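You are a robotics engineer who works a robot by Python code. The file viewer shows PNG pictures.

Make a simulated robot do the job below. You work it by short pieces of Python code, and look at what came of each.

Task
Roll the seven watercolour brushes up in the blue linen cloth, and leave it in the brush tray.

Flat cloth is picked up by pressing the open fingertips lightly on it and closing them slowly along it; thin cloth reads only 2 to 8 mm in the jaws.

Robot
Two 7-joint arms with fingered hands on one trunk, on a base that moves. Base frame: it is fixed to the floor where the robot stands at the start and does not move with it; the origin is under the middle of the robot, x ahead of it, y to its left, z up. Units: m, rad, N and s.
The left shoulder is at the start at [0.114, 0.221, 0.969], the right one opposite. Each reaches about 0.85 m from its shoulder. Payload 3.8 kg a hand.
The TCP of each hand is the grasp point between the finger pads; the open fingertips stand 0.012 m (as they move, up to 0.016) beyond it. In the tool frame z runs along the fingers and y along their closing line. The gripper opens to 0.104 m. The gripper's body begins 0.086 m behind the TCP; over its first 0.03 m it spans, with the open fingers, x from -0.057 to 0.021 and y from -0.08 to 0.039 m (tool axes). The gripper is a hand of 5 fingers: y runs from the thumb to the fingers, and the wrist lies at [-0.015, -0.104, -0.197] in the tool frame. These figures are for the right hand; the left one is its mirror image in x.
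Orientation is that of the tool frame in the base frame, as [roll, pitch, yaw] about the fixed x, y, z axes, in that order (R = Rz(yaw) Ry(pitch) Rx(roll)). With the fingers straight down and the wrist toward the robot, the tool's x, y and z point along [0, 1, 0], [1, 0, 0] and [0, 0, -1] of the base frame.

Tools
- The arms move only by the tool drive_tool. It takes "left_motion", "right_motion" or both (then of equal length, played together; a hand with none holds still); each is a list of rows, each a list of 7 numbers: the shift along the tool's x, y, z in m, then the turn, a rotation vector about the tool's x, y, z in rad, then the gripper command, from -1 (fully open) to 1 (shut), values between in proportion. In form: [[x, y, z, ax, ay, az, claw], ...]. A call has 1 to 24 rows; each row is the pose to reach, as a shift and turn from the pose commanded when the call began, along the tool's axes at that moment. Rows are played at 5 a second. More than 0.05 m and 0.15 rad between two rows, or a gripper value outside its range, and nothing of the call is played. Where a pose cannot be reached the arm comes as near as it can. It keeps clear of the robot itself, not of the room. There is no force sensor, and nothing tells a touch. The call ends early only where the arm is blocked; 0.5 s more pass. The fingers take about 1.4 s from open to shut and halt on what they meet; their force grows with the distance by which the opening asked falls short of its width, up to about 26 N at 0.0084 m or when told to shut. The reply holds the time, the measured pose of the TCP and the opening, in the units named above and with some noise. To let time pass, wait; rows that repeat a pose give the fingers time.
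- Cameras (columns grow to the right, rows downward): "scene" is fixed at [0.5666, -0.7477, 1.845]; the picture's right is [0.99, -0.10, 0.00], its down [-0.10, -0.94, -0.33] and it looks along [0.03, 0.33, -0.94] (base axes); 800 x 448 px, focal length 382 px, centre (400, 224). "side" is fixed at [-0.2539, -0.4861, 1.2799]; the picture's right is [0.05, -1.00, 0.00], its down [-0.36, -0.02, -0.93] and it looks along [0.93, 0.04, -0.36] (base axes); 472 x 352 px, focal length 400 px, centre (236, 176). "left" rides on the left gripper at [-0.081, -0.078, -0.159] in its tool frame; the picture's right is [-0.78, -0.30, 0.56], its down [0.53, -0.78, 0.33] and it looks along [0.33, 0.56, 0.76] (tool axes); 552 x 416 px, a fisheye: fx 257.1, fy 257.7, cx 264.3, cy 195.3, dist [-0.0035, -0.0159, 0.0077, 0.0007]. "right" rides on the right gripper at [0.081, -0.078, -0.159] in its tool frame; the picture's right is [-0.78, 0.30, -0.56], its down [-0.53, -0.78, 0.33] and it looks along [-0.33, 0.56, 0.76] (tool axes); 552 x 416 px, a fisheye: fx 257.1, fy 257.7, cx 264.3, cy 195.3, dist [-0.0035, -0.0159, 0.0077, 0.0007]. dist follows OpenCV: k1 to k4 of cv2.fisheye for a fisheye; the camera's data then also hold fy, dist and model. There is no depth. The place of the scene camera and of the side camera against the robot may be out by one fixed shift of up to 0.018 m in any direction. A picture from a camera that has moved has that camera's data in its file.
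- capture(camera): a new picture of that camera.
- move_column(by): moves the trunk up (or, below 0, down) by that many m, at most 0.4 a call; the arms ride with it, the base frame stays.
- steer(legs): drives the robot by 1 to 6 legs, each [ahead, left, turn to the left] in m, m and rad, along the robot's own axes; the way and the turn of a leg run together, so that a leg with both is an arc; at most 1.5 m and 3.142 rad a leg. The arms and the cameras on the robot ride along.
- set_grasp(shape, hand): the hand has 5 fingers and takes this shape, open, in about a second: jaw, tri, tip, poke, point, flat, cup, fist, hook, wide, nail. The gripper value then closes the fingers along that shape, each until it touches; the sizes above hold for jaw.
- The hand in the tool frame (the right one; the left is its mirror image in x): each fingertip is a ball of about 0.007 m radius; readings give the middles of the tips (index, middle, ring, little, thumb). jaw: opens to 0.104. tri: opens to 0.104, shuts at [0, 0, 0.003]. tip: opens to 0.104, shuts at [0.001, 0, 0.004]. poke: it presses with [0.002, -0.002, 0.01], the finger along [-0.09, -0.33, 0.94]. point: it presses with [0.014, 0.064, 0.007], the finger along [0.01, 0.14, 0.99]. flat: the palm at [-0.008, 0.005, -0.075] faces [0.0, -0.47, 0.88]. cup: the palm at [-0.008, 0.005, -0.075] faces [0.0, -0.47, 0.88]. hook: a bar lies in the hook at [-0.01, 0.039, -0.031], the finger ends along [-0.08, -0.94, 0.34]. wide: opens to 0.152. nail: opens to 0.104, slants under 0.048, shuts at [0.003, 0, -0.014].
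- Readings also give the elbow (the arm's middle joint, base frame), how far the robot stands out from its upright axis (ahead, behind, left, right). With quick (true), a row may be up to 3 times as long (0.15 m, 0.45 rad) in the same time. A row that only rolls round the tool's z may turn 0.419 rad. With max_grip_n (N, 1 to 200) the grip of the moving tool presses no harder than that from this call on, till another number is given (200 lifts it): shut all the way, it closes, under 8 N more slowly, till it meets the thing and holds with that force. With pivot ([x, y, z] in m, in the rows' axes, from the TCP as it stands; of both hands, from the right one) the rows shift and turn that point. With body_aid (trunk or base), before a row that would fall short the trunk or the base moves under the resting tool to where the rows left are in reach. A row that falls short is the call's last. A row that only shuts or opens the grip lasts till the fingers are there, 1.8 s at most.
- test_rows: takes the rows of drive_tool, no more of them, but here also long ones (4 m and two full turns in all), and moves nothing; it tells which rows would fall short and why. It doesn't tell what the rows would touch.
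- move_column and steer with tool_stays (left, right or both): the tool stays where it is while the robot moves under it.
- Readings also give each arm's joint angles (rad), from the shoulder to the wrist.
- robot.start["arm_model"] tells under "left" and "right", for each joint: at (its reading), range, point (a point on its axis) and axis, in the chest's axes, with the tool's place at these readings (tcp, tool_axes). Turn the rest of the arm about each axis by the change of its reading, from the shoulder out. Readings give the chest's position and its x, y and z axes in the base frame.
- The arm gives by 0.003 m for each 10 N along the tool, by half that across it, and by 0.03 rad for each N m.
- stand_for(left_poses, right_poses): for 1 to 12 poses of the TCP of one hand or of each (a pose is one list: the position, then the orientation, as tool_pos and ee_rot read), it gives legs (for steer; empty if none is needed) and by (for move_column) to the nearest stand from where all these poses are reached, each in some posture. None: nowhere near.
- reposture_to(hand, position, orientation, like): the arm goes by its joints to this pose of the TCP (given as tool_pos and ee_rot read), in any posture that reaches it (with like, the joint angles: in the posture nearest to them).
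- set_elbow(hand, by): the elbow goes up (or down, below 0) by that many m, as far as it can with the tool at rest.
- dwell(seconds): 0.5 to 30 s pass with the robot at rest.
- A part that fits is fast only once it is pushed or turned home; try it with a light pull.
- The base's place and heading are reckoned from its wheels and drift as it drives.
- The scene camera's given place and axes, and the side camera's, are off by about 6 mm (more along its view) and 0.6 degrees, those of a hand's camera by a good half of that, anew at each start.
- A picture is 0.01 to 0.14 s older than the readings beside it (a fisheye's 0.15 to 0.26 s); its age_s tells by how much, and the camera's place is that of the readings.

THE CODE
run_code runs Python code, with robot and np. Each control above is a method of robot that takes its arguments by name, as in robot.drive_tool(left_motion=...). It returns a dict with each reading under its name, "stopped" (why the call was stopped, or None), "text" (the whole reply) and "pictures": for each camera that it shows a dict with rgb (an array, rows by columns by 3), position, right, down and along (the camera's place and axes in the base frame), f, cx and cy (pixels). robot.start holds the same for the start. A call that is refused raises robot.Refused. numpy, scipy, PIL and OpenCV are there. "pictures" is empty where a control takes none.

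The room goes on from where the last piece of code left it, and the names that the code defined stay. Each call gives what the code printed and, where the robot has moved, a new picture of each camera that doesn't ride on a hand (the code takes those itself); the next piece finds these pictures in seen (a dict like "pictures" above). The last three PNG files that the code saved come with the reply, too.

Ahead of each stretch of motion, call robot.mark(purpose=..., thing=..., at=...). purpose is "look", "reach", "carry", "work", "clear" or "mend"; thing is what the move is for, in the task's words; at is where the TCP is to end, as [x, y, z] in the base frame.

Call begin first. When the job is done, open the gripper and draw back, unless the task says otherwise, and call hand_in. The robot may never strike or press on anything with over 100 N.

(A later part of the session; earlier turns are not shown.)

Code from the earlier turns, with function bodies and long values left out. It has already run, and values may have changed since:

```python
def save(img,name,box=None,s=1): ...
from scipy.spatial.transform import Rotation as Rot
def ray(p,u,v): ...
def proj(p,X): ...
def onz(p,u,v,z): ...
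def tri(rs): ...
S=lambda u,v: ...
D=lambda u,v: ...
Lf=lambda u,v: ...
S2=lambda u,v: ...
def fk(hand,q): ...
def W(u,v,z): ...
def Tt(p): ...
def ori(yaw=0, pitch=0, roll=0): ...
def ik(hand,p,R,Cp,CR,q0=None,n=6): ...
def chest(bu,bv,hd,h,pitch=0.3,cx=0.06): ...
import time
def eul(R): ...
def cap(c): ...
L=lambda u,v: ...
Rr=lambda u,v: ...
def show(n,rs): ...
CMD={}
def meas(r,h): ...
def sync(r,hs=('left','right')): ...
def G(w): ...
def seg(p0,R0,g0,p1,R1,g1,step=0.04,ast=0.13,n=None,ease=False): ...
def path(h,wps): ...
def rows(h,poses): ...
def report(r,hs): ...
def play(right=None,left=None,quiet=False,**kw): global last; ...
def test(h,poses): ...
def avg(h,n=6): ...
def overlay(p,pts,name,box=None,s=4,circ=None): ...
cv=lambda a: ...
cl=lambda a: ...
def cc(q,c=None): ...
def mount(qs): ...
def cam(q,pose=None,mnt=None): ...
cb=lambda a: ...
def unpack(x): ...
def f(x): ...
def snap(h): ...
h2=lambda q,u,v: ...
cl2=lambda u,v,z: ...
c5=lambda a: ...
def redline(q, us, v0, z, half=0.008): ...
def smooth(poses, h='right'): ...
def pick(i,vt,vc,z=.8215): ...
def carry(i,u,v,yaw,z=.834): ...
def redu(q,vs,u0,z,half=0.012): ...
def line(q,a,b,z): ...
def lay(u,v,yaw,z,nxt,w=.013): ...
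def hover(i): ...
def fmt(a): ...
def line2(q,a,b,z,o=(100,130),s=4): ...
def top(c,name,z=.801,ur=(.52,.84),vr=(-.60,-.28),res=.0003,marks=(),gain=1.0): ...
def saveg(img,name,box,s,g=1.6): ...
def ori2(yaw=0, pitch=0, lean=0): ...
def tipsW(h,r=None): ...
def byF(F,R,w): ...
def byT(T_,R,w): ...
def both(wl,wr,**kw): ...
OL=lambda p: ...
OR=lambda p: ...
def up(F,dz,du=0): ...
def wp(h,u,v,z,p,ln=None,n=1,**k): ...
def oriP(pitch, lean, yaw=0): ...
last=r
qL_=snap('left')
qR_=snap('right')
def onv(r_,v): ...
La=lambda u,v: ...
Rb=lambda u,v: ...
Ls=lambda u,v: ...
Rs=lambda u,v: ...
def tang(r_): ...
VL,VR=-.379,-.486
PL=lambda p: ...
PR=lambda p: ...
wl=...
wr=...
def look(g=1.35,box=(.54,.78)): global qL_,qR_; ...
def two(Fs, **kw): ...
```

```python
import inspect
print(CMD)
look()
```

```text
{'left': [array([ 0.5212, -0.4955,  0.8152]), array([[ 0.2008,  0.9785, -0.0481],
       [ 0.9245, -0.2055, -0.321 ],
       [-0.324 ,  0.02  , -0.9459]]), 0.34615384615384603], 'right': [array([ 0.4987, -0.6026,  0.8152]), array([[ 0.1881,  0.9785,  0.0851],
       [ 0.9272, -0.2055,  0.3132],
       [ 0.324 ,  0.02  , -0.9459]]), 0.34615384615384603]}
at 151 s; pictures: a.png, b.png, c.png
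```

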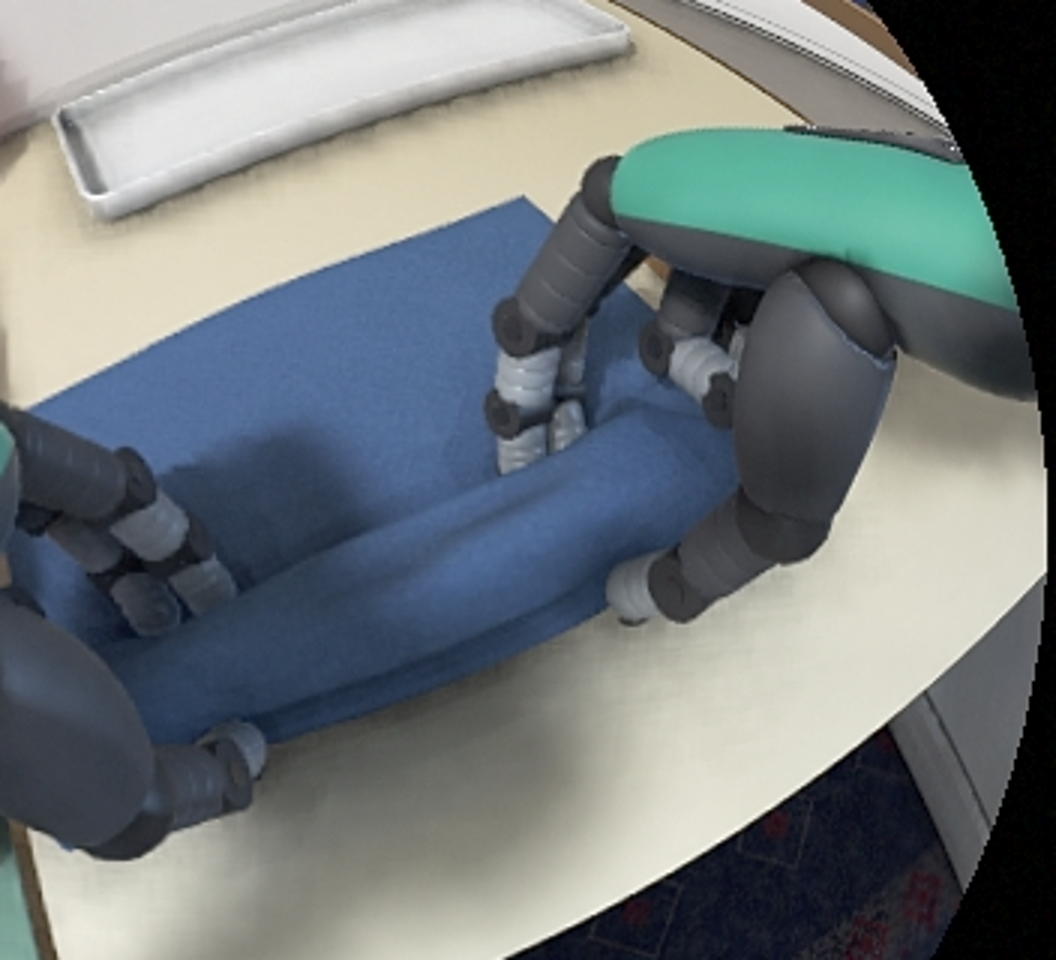

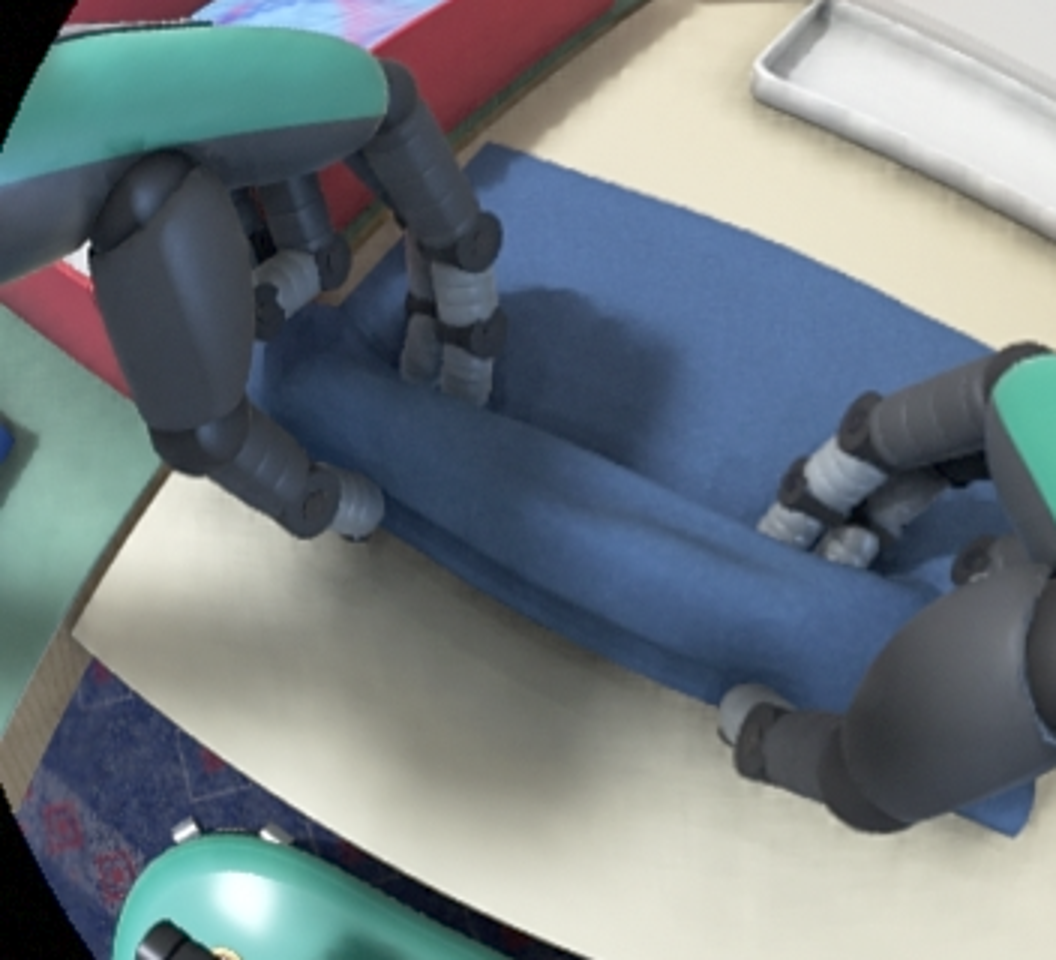

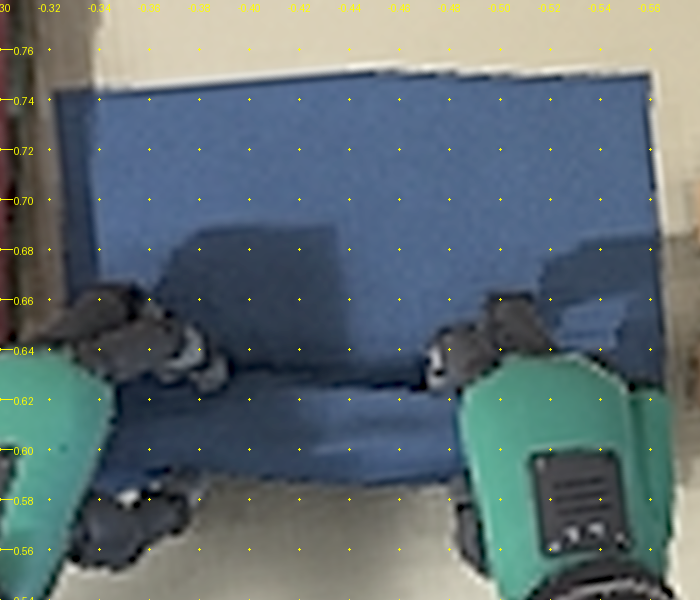

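```python
print({k:last[k] for k in last if 'open' in k or 'grip' in k})
robot.mark(purpose='work',thing='blue linen cloth with the seven brushes',at=[float(x) for x in CMD['right'][0]])
r=both([dict(g=G(.025),n=2)],[dict(g=G(.025),n=2)],max_grip_n=6)
print({k:last[k] for k in last if 'open' in k or 'grip' in k})
look()
```

```text
{}
right t 152.4 at [ 0.6073 -0.4909  0.8167] err [-0.0046 -0.0037  0.0015] rot err [-0.002 -0.001  0.003] w 0.0311 q [0.967, 1.258, -1.41, 2.347, 0.408, -0.855, 1.515] elbow [ 0.34 -0.84  1.08]
left t 152.4 at [ 0.6117 -0.3787  0.8186] err [-0.0003 -0.0009  0.0034] rot err [ 0.005 -0.002  0.007] w 0.0279 q [0.394, 0.445, -0.89, 2.187, 0.072, -1.377, 1.168] elbow [ 0.35 -0.03  0.9 ]
left tips [[0.6289, -0.3867, 0.8159], [0.633, -0.3708, 0.8099], [0.5923, -0.3793, 0.8129]] [[-0.0085, 0.017, 0.0026], [0.0085, 0.021, 0.0032], [-0.0008, -0.0197, 0.0023]]
right tips [[0.6319, -0.4772, 0.8159], [0.6328, -0.495, 0.8097], [0.5909, -0.4853, 0.8145]] [[0.0095, 0.02, 0.003], [-0.0093, 0.0208, 0.0031], [0.0017, -0.021, 0.0009]]
{}
at 154 s; pictures: scene, side, a.png, b.png, c.png
```

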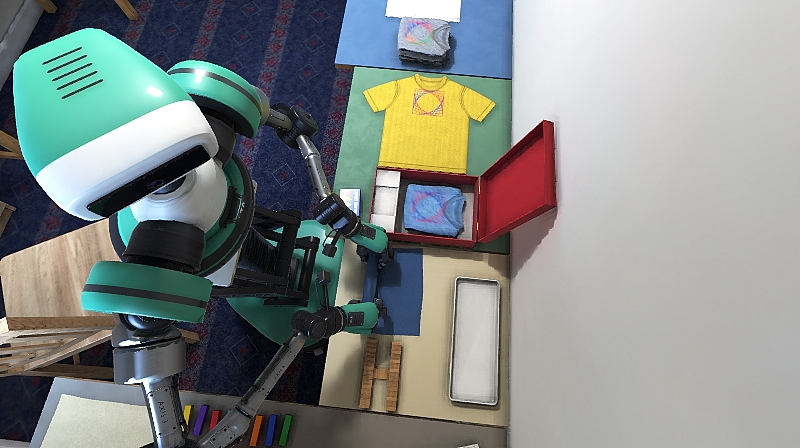

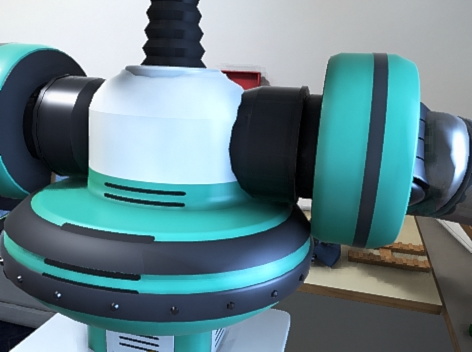

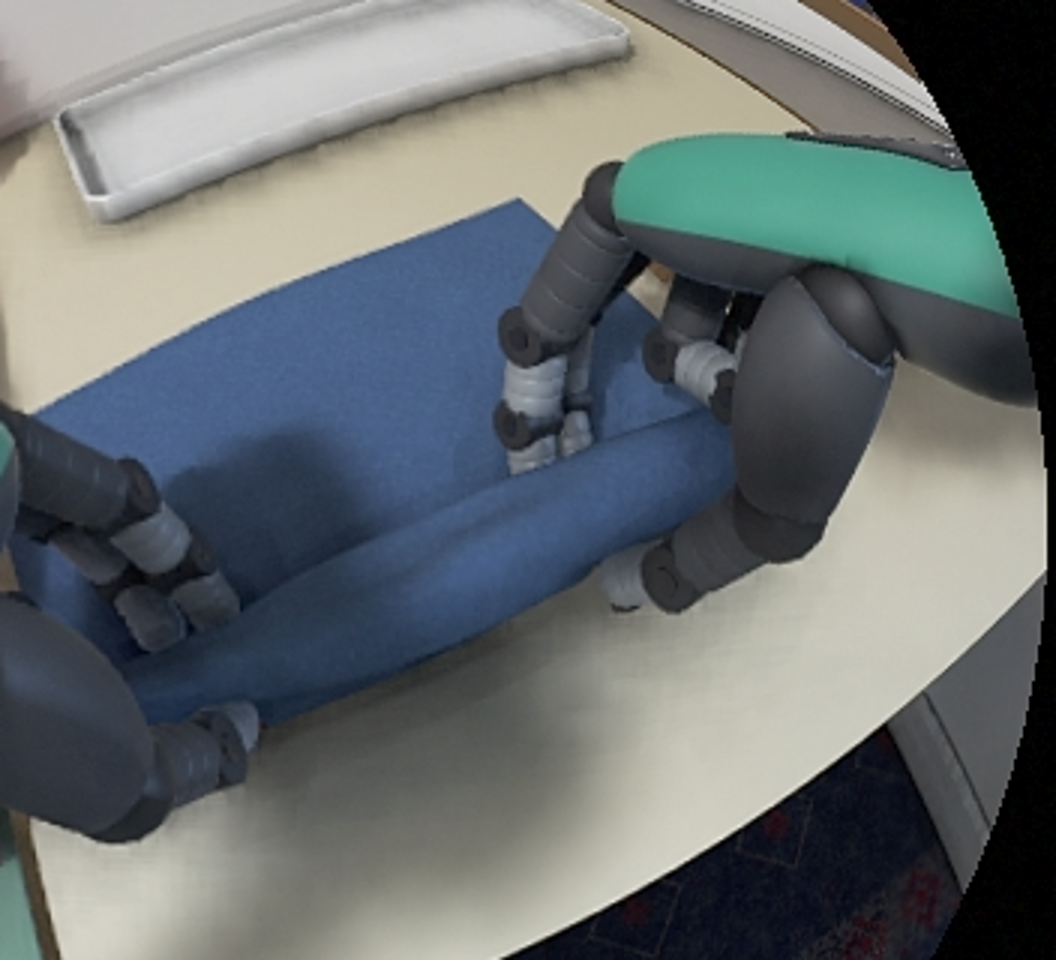

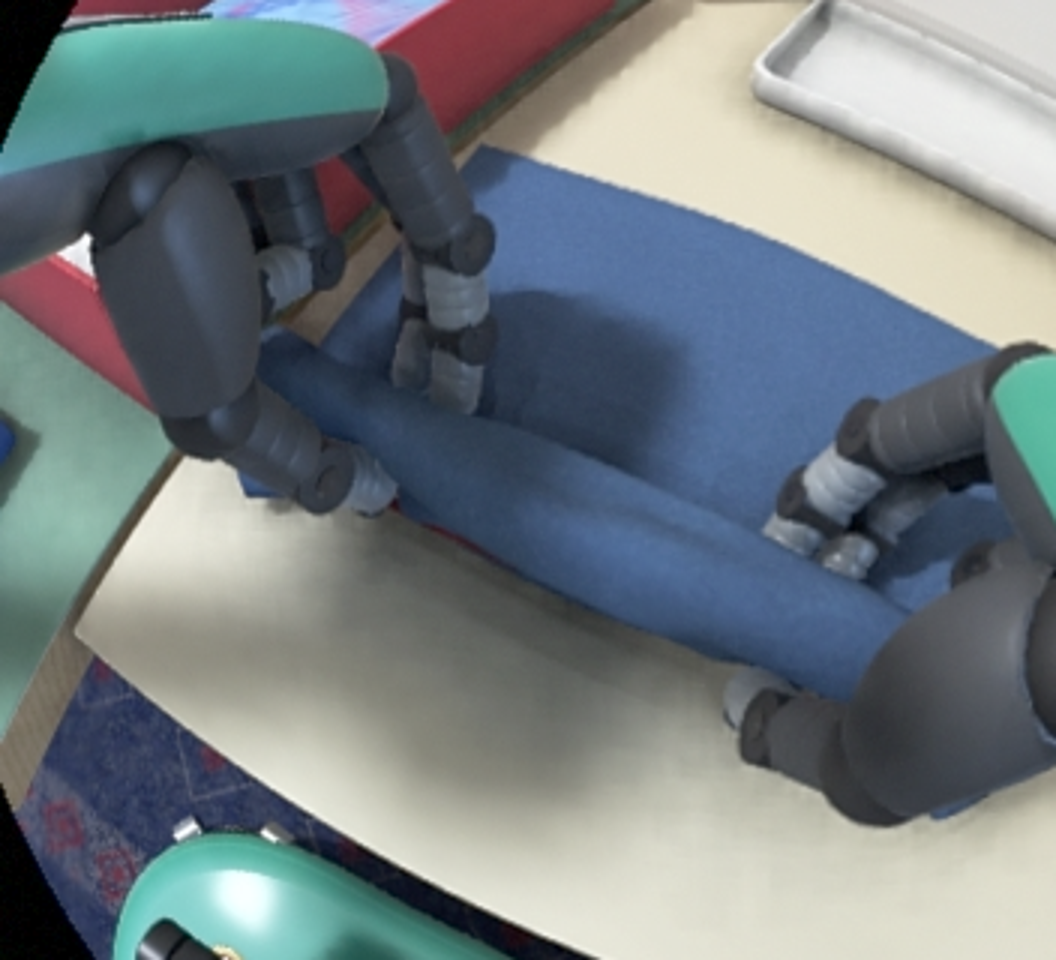

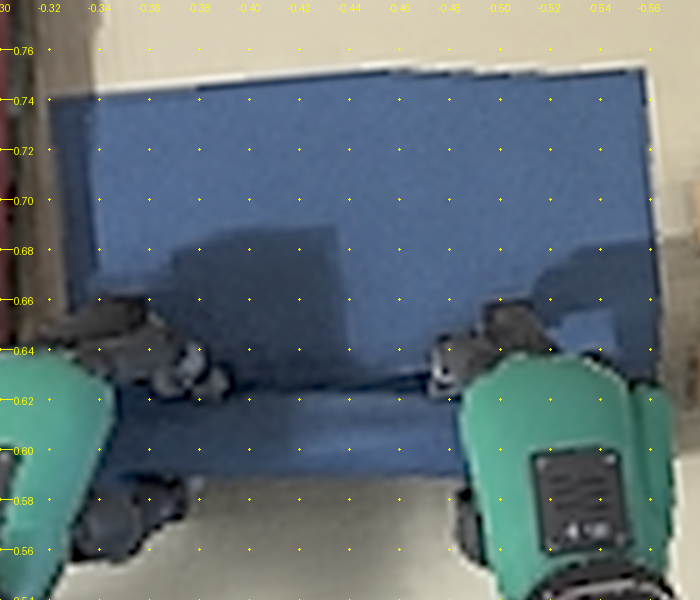

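```python
print(list(last.keys()))
saveg(qR_['rgb'],'a.png',(60,140,280,320),5,1.6);saveg(qL_['rgb'],'b.png',(240,160,460,340),5,1.6)
q=cap('side');saveg(q['rgb'],'c.png',(300,210,420,300),8,1.4)
```

```text
['stopped', 'text', 'time', 'left_tool_pos', 'left_ee_rot', 'left_width', 'left_shape', 'left_fingertips', 'left_joint angles', 'left_elbow', 'right_tool_pos', 'right_ee_rot', 'right_width', 'right_shape', 'right_fingertips', 'right_joint angles', 'right_elbow', "left joints allow a turn about the tool's z of", "right joints allow a turn about the tool's z of", 'trunk travel left (down, up)', 'robot x, y, heading', 'stands out', 'chest position', 'chest axes', 'pictures']
at 157 s; pictures: a.png, b.png, c.png
```

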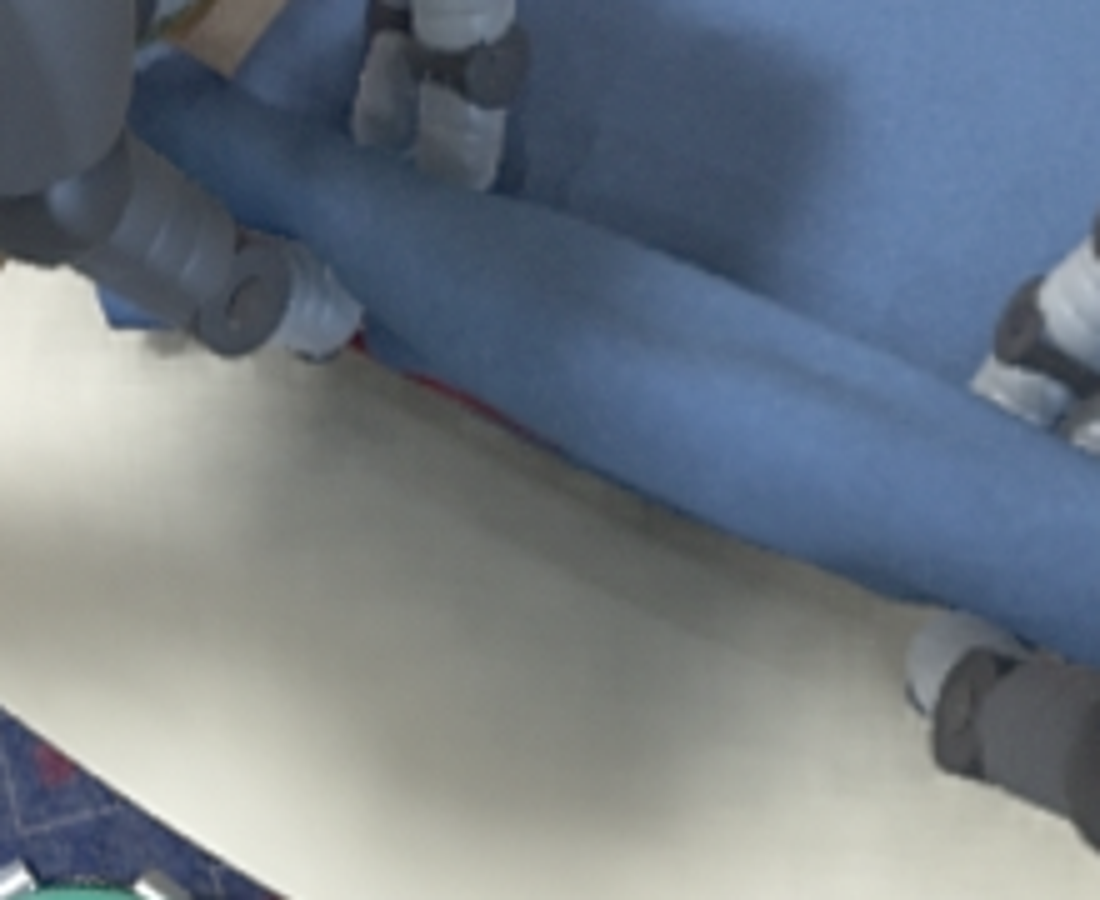

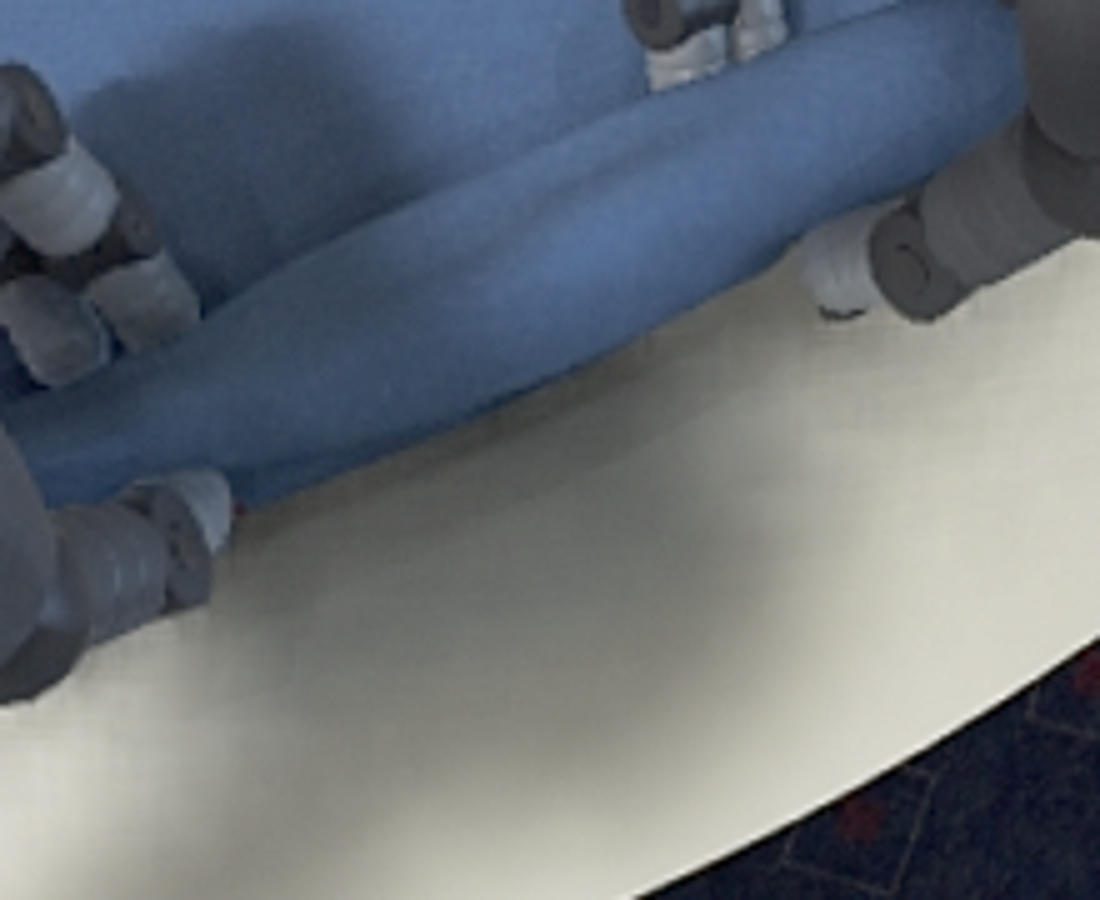

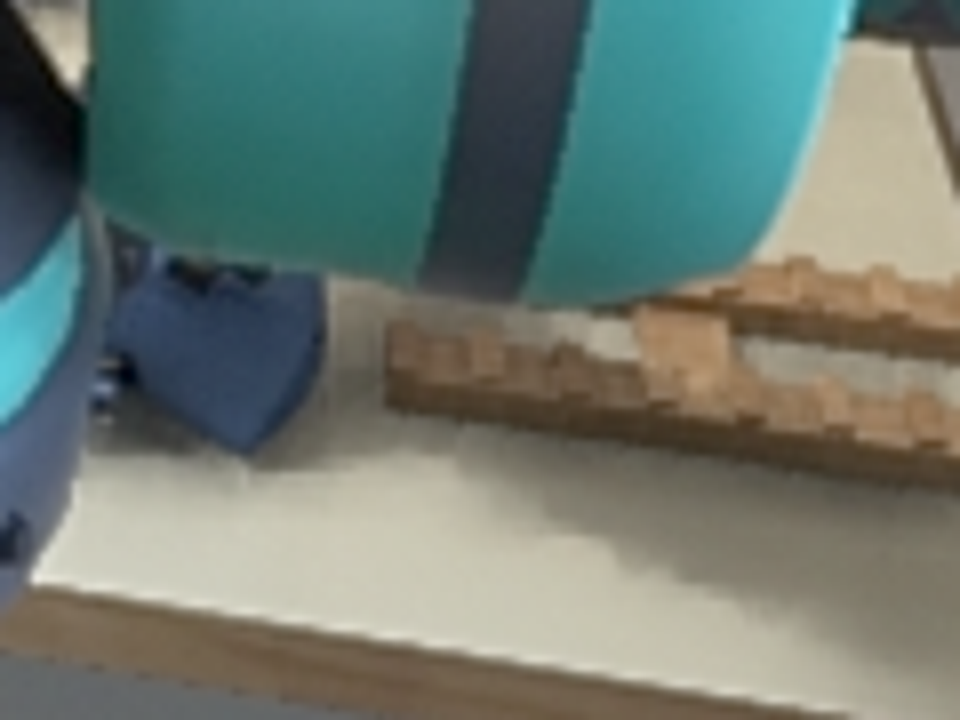

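```python
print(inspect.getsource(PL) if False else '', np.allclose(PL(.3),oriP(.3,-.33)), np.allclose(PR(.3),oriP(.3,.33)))
def byFa(F,R,wa,wc): 
    d=byF(F,R,wa);d['g']=G(wc);return d
print([Tt(CMD[h][0]+CMD[h][1]@np.array([0,y,.0037])).round(4) for h,y in (('left',.019),('right',.0204))])
wl=[];wr=[]
for s in np.linspace(0,1,8)[1:]:
    p=-.02+.77*s
    wl.append(dict(byFa((.631+.005*s,VL,.8125+.001*s),oriP(p,-.33+.10*s),.024,.025),n=1))
    wr.append(dict(byFa((.6324+.004*s,VR,.8125+.0015*s),oriP(p,.33+.09*s),.0268,.025),n=1))
for h,w,sx in (('left',wl,1),('right',wr,-1)):
    d=w[-1];print(h,[Tt(d['p']+d['R']@np.array([sx*a,b,c])).round(3) for a,b,c in ((.058,.03,-.085),(.052,.02,-.035),(-.081,-.078,-.159))])
    print(test(h,path(h,w)))
```

```text
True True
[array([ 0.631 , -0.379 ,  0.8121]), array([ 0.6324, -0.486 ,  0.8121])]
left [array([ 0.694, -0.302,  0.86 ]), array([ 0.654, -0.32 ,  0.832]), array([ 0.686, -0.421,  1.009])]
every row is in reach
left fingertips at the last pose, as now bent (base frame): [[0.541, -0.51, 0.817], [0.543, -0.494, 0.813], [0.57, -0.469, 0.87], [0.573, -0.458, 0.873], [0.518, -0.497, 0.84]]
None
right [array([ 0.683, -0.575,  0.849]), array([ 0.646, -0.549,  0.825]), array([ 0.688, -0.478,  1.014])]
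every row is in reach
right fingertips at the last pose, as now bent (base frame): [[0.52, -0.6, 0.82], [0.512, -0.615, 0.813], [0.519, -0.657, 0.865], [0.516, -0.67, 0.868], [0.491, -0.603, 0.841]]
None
at 157 s; pictures: scene, side
```

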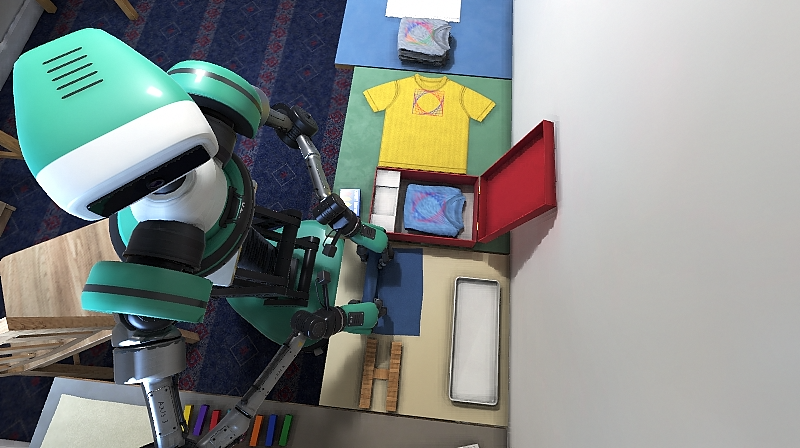

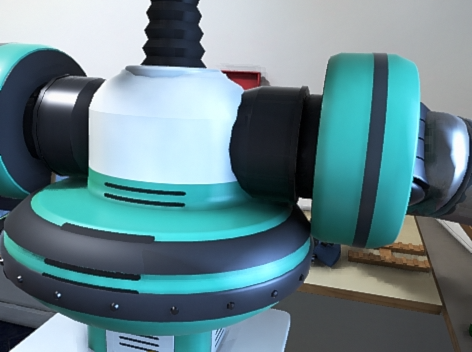

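```python
robot.mark(purpose='work',thing='blue linen cloth with the seven brushes',at=[float(x) for x in wr[-1]['p']])
r=both(wl,wr,max_grip_n=3)
look()
```

```text
right t 158.7 at [ 0.6198 -0.4904  0.8307] err [-0.004  -0.0029  0.0003] rot err [ 0.007 -0.     0.001] w 0.0197 q [1.216, 0.969, -1.353, 1.808, 1.553, -1.265, 1.019] elbow [ 0.42 -0.8   1.08]
left t 158.7 at [ 0.6252 -0.3797  0.8284] err [ 0.0006 -0.0016 -0.0007] rot err [0.001 0.012 0.003] w 0.0206 q [0.801, 0.202, -0.778, 1.604, 0.82, -1.857, 1.063] elbow [ 0.46 -0.09  0.94]
left tips [[0.634, -0.3872, 0.8181], [0.6322, -0.3699, 0.8136], [0.6093, -0.3788, 0.839]] [[-0.0084, 0.0144, 0.0036], [0.0094, 0.0162, 0.0041], [0.0001, -0.0179, 0.0032]]
right tips [[0.6355, -0.4775, 0.8192], [0.6302, -0.494, 0.8146], [0.6085, -0.4858, 0.8414]] [[0.0091, 0.0162, 0.0042], [-0.0088, 0.0155, 0.0039], [0.0006, -0.0187, 0.0029]]
at 160 s; pictures: scene, side, a.png, b.png, c.png
```

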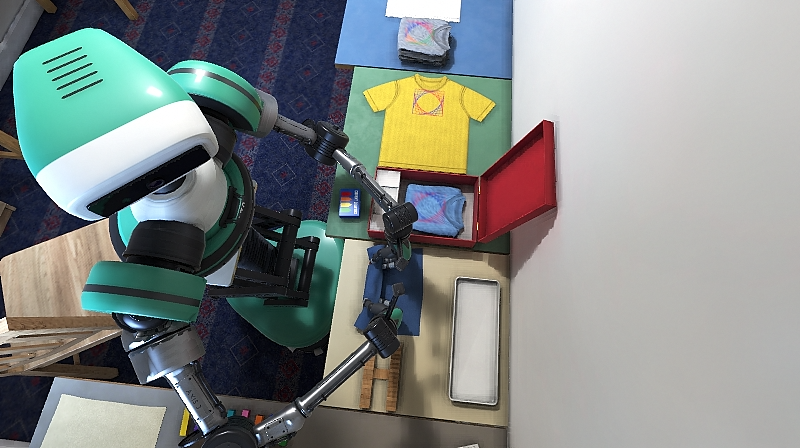

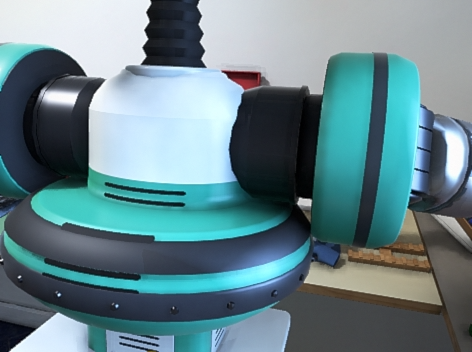

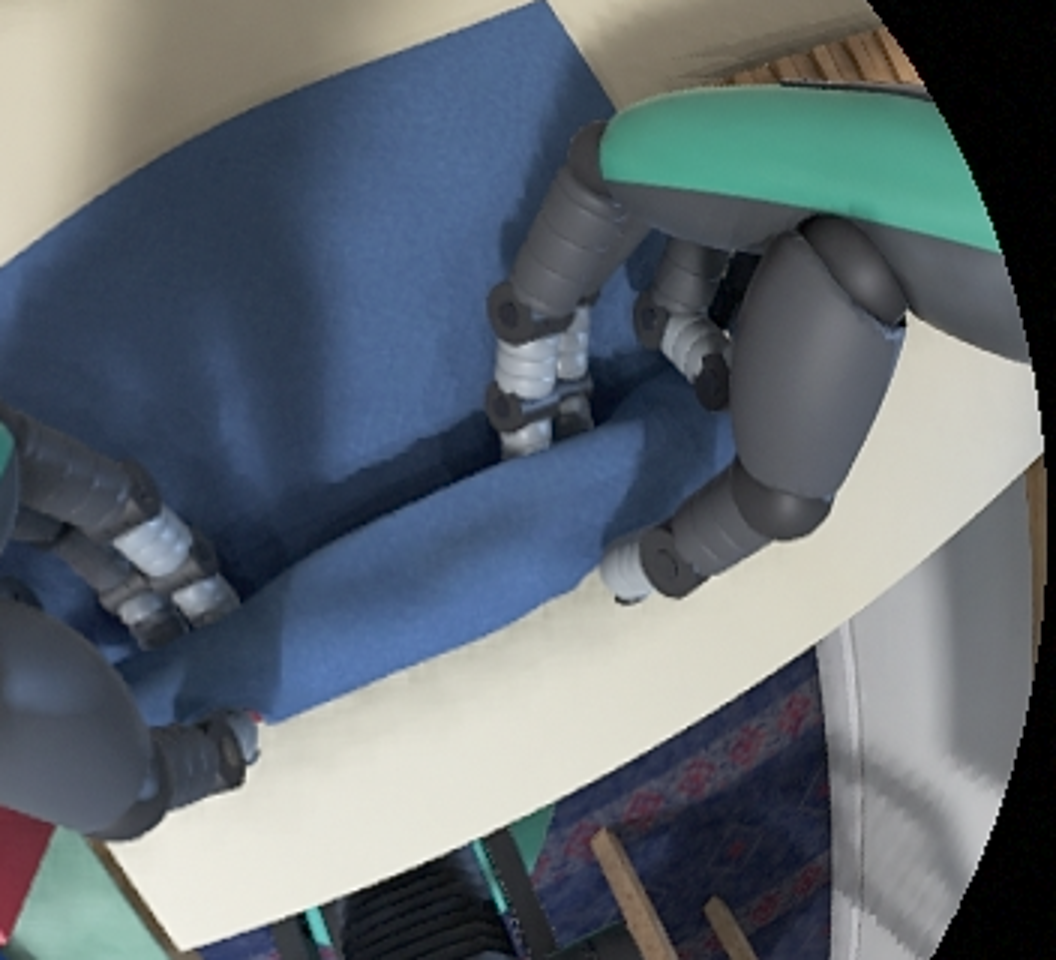

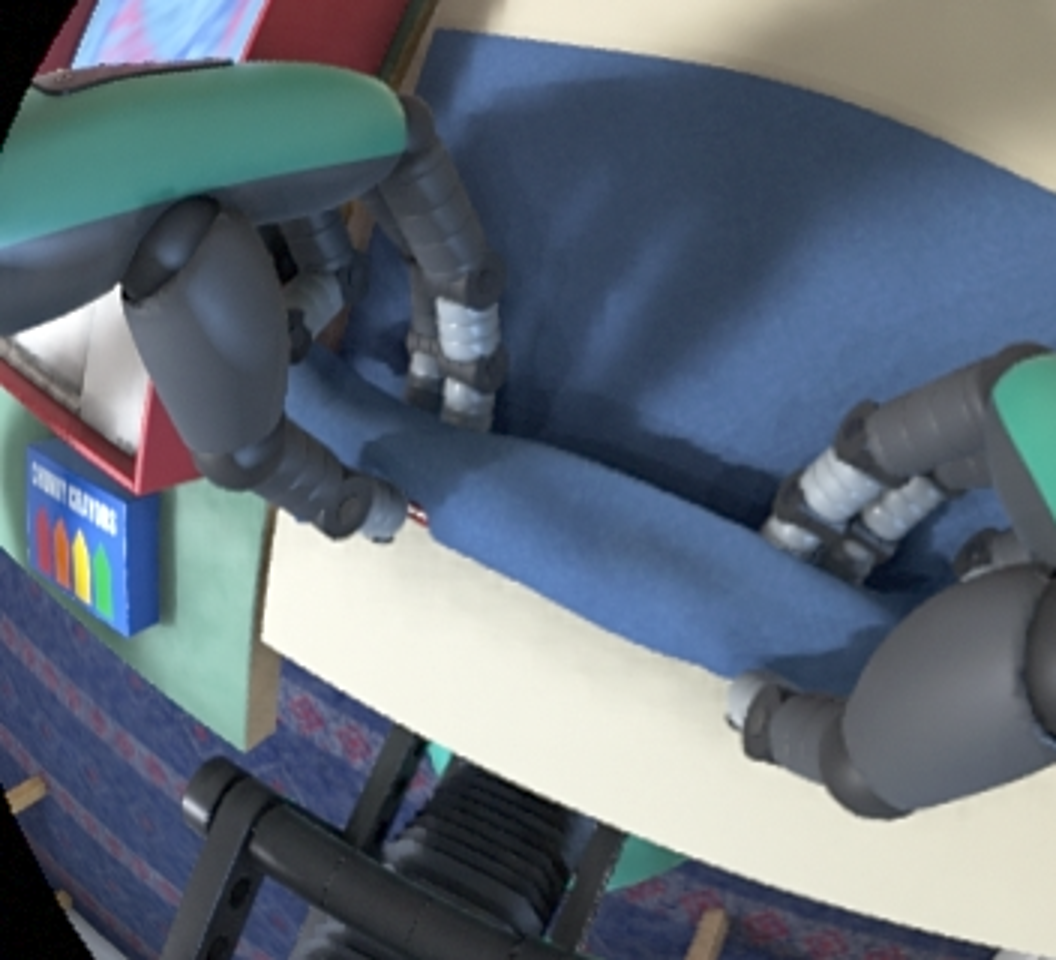

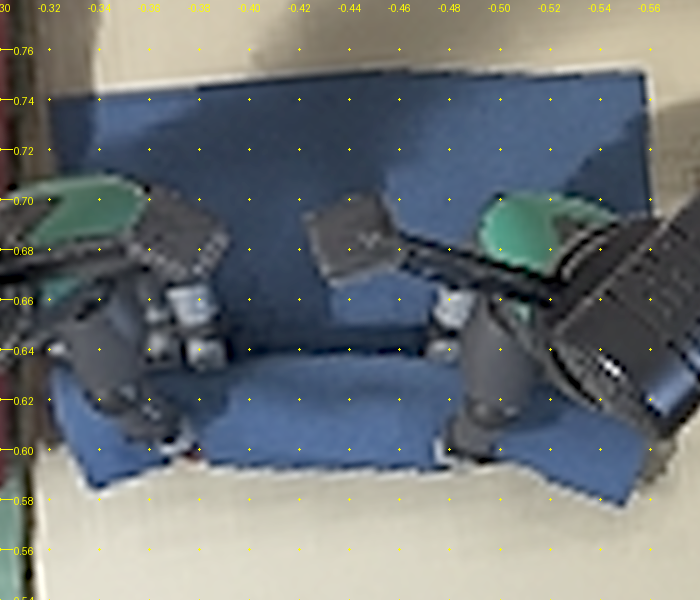

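```python
saveg(qR_['rgb'],'a.png',(70,110,352,310),4,2.0);saveg(qL_['rgb'],'b.png',(200,100,480,300),4,2.0)
q=cap('side');saveg(q['rgb'],'c.png',(300,220,380,290),12,1.5)
print(last['left_width'],last['right_width'])
```

```text
0.0206 0.0197
at 160 s; pictures: a.png, b.png, c.png
```

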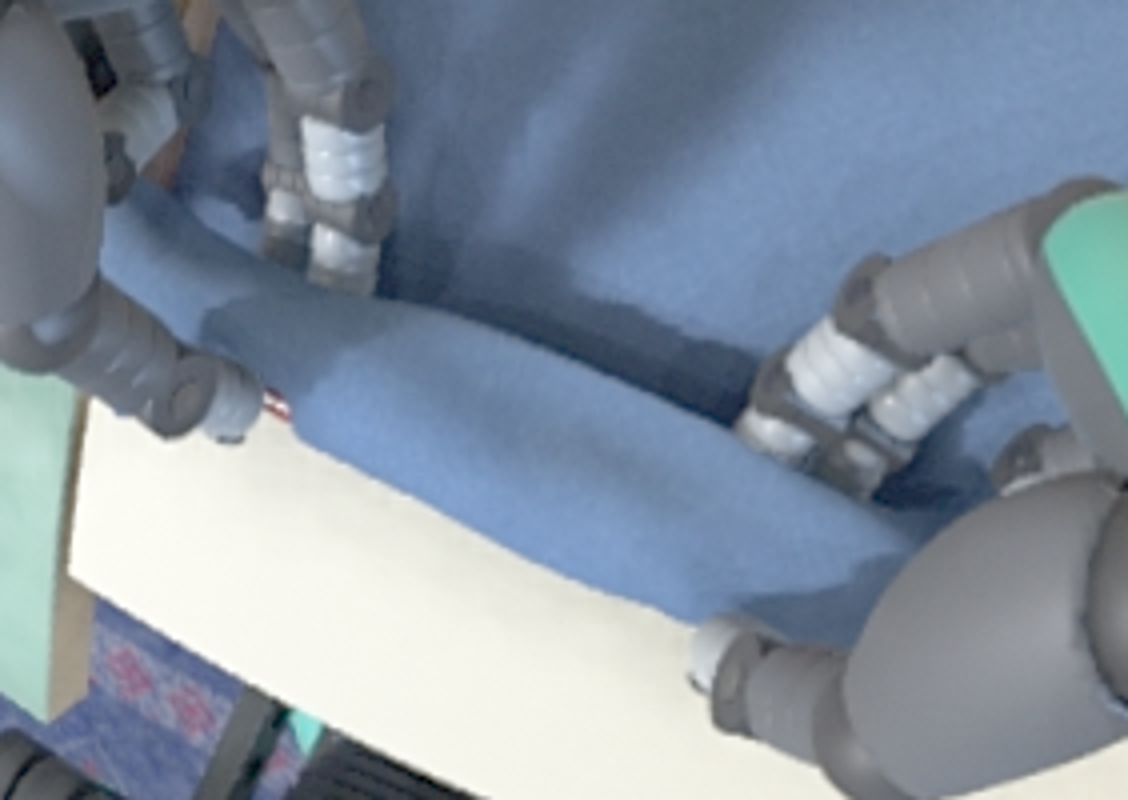

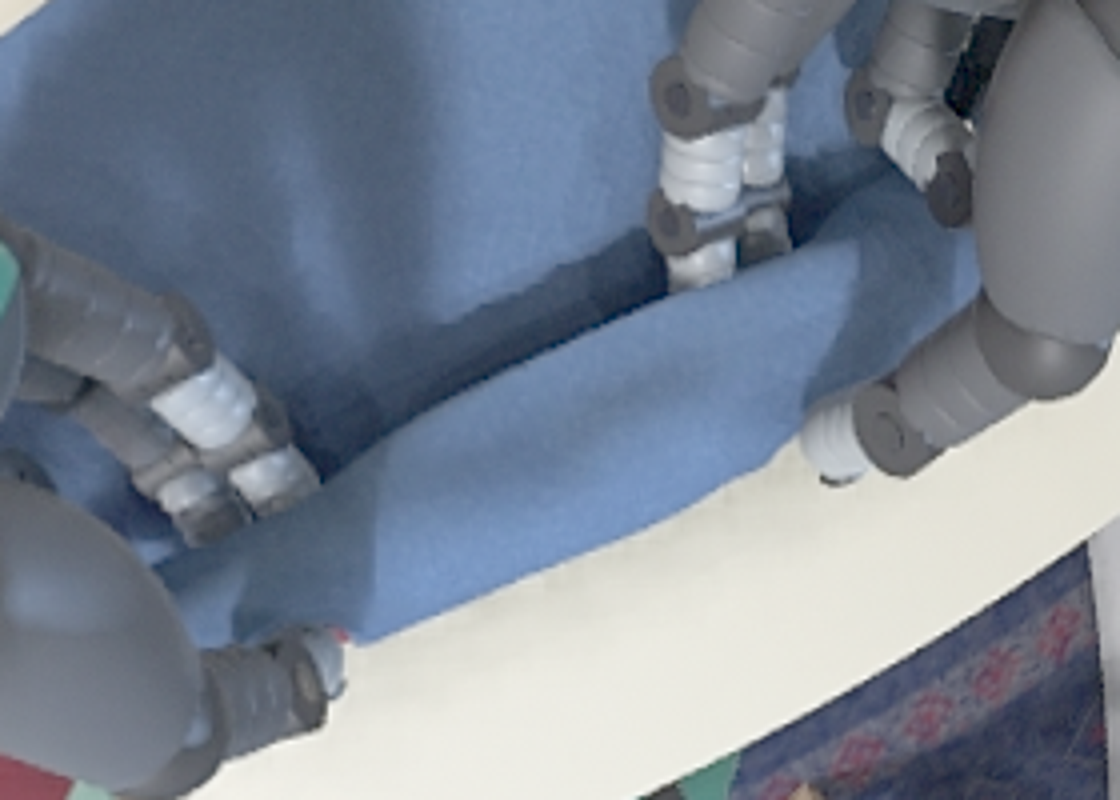

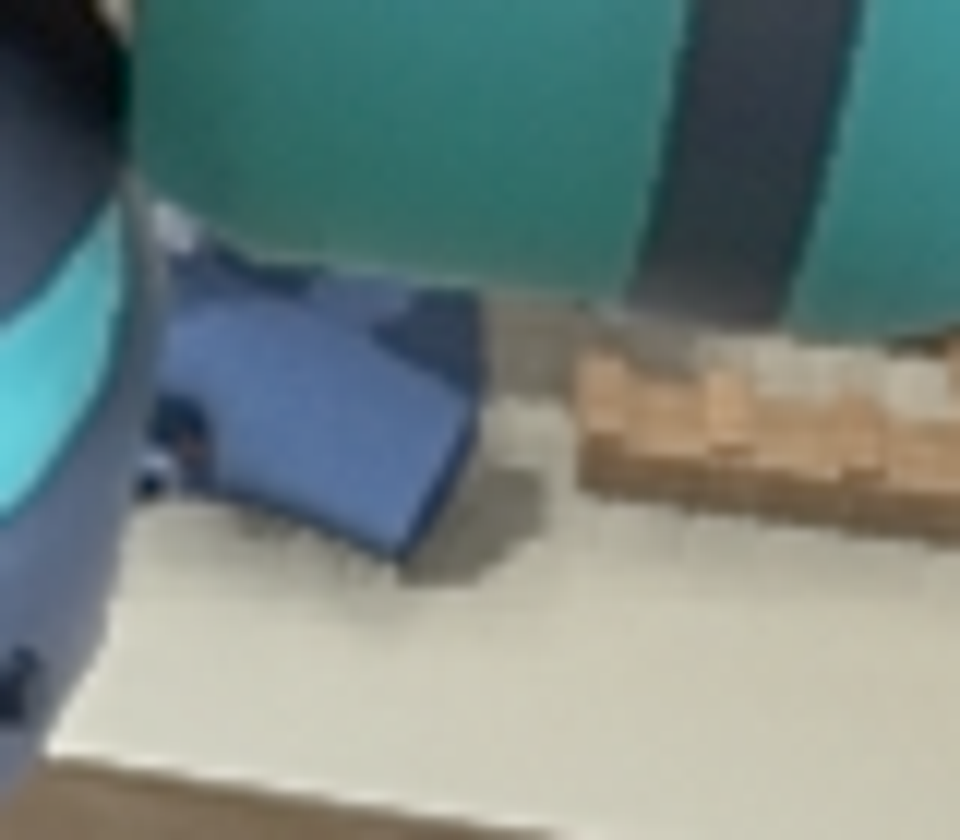

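```python
def TF(h,Tp,Fp,lean=None,n=1,dw=0):
    # pose from the thumb tip (u,z) and the fingers' middle (u,z)
    du=Fp[0]-Tp[0];dz=Tp[1]-Fp[1];d=np.hypot(du,dz);p=np.arctan2(dz,du)-.0012/d*0
    v=VL if h=='left' else VR
    if lean is None: lean=-.33 if h=='left' else .33
    o=byT((Tp[0],v,Tp[1]),oriP(p,lean),d-.014);o['n']=n;o['g']=G(d-.014+dw);return o
S=[((.6125,.8385),(.641,.8135),1),((.616,.8365),(.650,.813),.85),((.620,.8345),(.660,.813),.6),((.624,.8325),(.670,.8135),.35),((.628,.831),(.679,.8145),.1),((.631,.830),(.686,.816),0)]
wl=[TF('left',a,b,-.33+.10*k,dw=.002) for a,b,k in S];wr=[TF('right',a,b,.33+.09*k,dw=.002) for a,b,k in S]
for a,b,k in S: print(round(np.arctan2(a[1]-b[1],b[0]-a[0]),3),round(np.hypot(a[1]-b[1],b[0]-a[0])-.014,4))
for h,w in (('left',wl),('right',wr)):
    P=[CMD[h]]+path(h,w)
    print(h,[round(Rot.from_matrix(P[i][1].T@P[i+1][1]).magnitude(),3) for i in range(len(P)-1)])
    print([Tt(p+R@np.array([0,(1-g)/2*.104/2+.007,.0037])).round(4).tolist() for p,R,g in P])
```

```text
0.72 0.0239
0.605 0.0273
0.493 0.0314
0.392 0.0358
0.313 0.0396
0.249 0.0428
left [0.03, 0.116, 0.114, 0.105, 0.083, 0.064]
[[0.6364, -0.379, 0.8132], [0.641, -0.3793, 0.812], [0.6502, -0.3793, 0.8115], [0.6603, -0.3793, 0.8115], [0.6705, -0.3793, 0.8121], [0.6796, -0.3794, 0.8131], [0.6867, -0.3794, 0.8147]]
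right [0.03, 0.116, 0.114, 0.104, 0.082, 0.064]
[[0.6357, -0.486, 0.8146], [0.641, -0.4855, 0.812], [0.6502, -0.4855, 0.8115], [0.6604, -0.4856, 0.8115], [0.6705, -0.4856, 0.8121], [0.6796, -0.4856, 0.8131], [0.6867, -0.4856, 0.8147]]
at 160 s; pictures: none, as the robot has not moved
```

```python
S=[(a,(b[0],b[1]+.001),k) for a,b,k in S]
wl=[TF('left',a,b,-.33+.10*k,dw=.002) for a,b,k in S];wr=[TF('right',a,b,.33+.09*k,dw=.002) for a,b,k in S]
robot.mark(purpose='work',thing='blue linen cloth with the seven brushes',at=[float(x) for x in wr[-1]['p']])
r=both(wl,wr,max_grip_n=10)
look(1.6)
```

```text
right t 161.9 at [ 0.6541 -0.4906  0.826 ] err [-0.0049 -0.0038  0.0002] rot err [0.001 0.001 0.004] w 0.0444 q [1.155, 1.084, -1.374, 2.073, 0.981, -0.981, 1.197] elbow [ 0.39 -0.82  1.08]
left t 161.9 at [ 0.6595 -0.3806  0.8261] err [ 0.0005 -0.0024  0.0003] rot err [0.006 0.004 0.   ] w 0.0437 q [0.675, 0.391, -0.864, 1.929, 0.485, -1.487, 1.145] elbow [ 0.43 -0.04  0.93]
left tips [[0.6865, -0.3866, 0.8177], [0.6857, -0.3714, 0.8131], [0.6292, -0.3792, 0.8299]] [[-0.0075, 0.0286, 0.0042], [0.0084, 0.0289, 0.0037], [0.0, -0.03, 0.003]]
right tips [[0.6883, -0.4769, 0.8178], [0.6866, -0.4934, 0.8121], [0.6284, -0.4861, 0.8302]] [[0.009, 0.0303, 0.0042], [-0.0085, 0.03, 0.0045], [-0.0002, -0.0308, 0.0029]]
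at 162 s; pictures: scene, side, a.png, b.png, c.png
```

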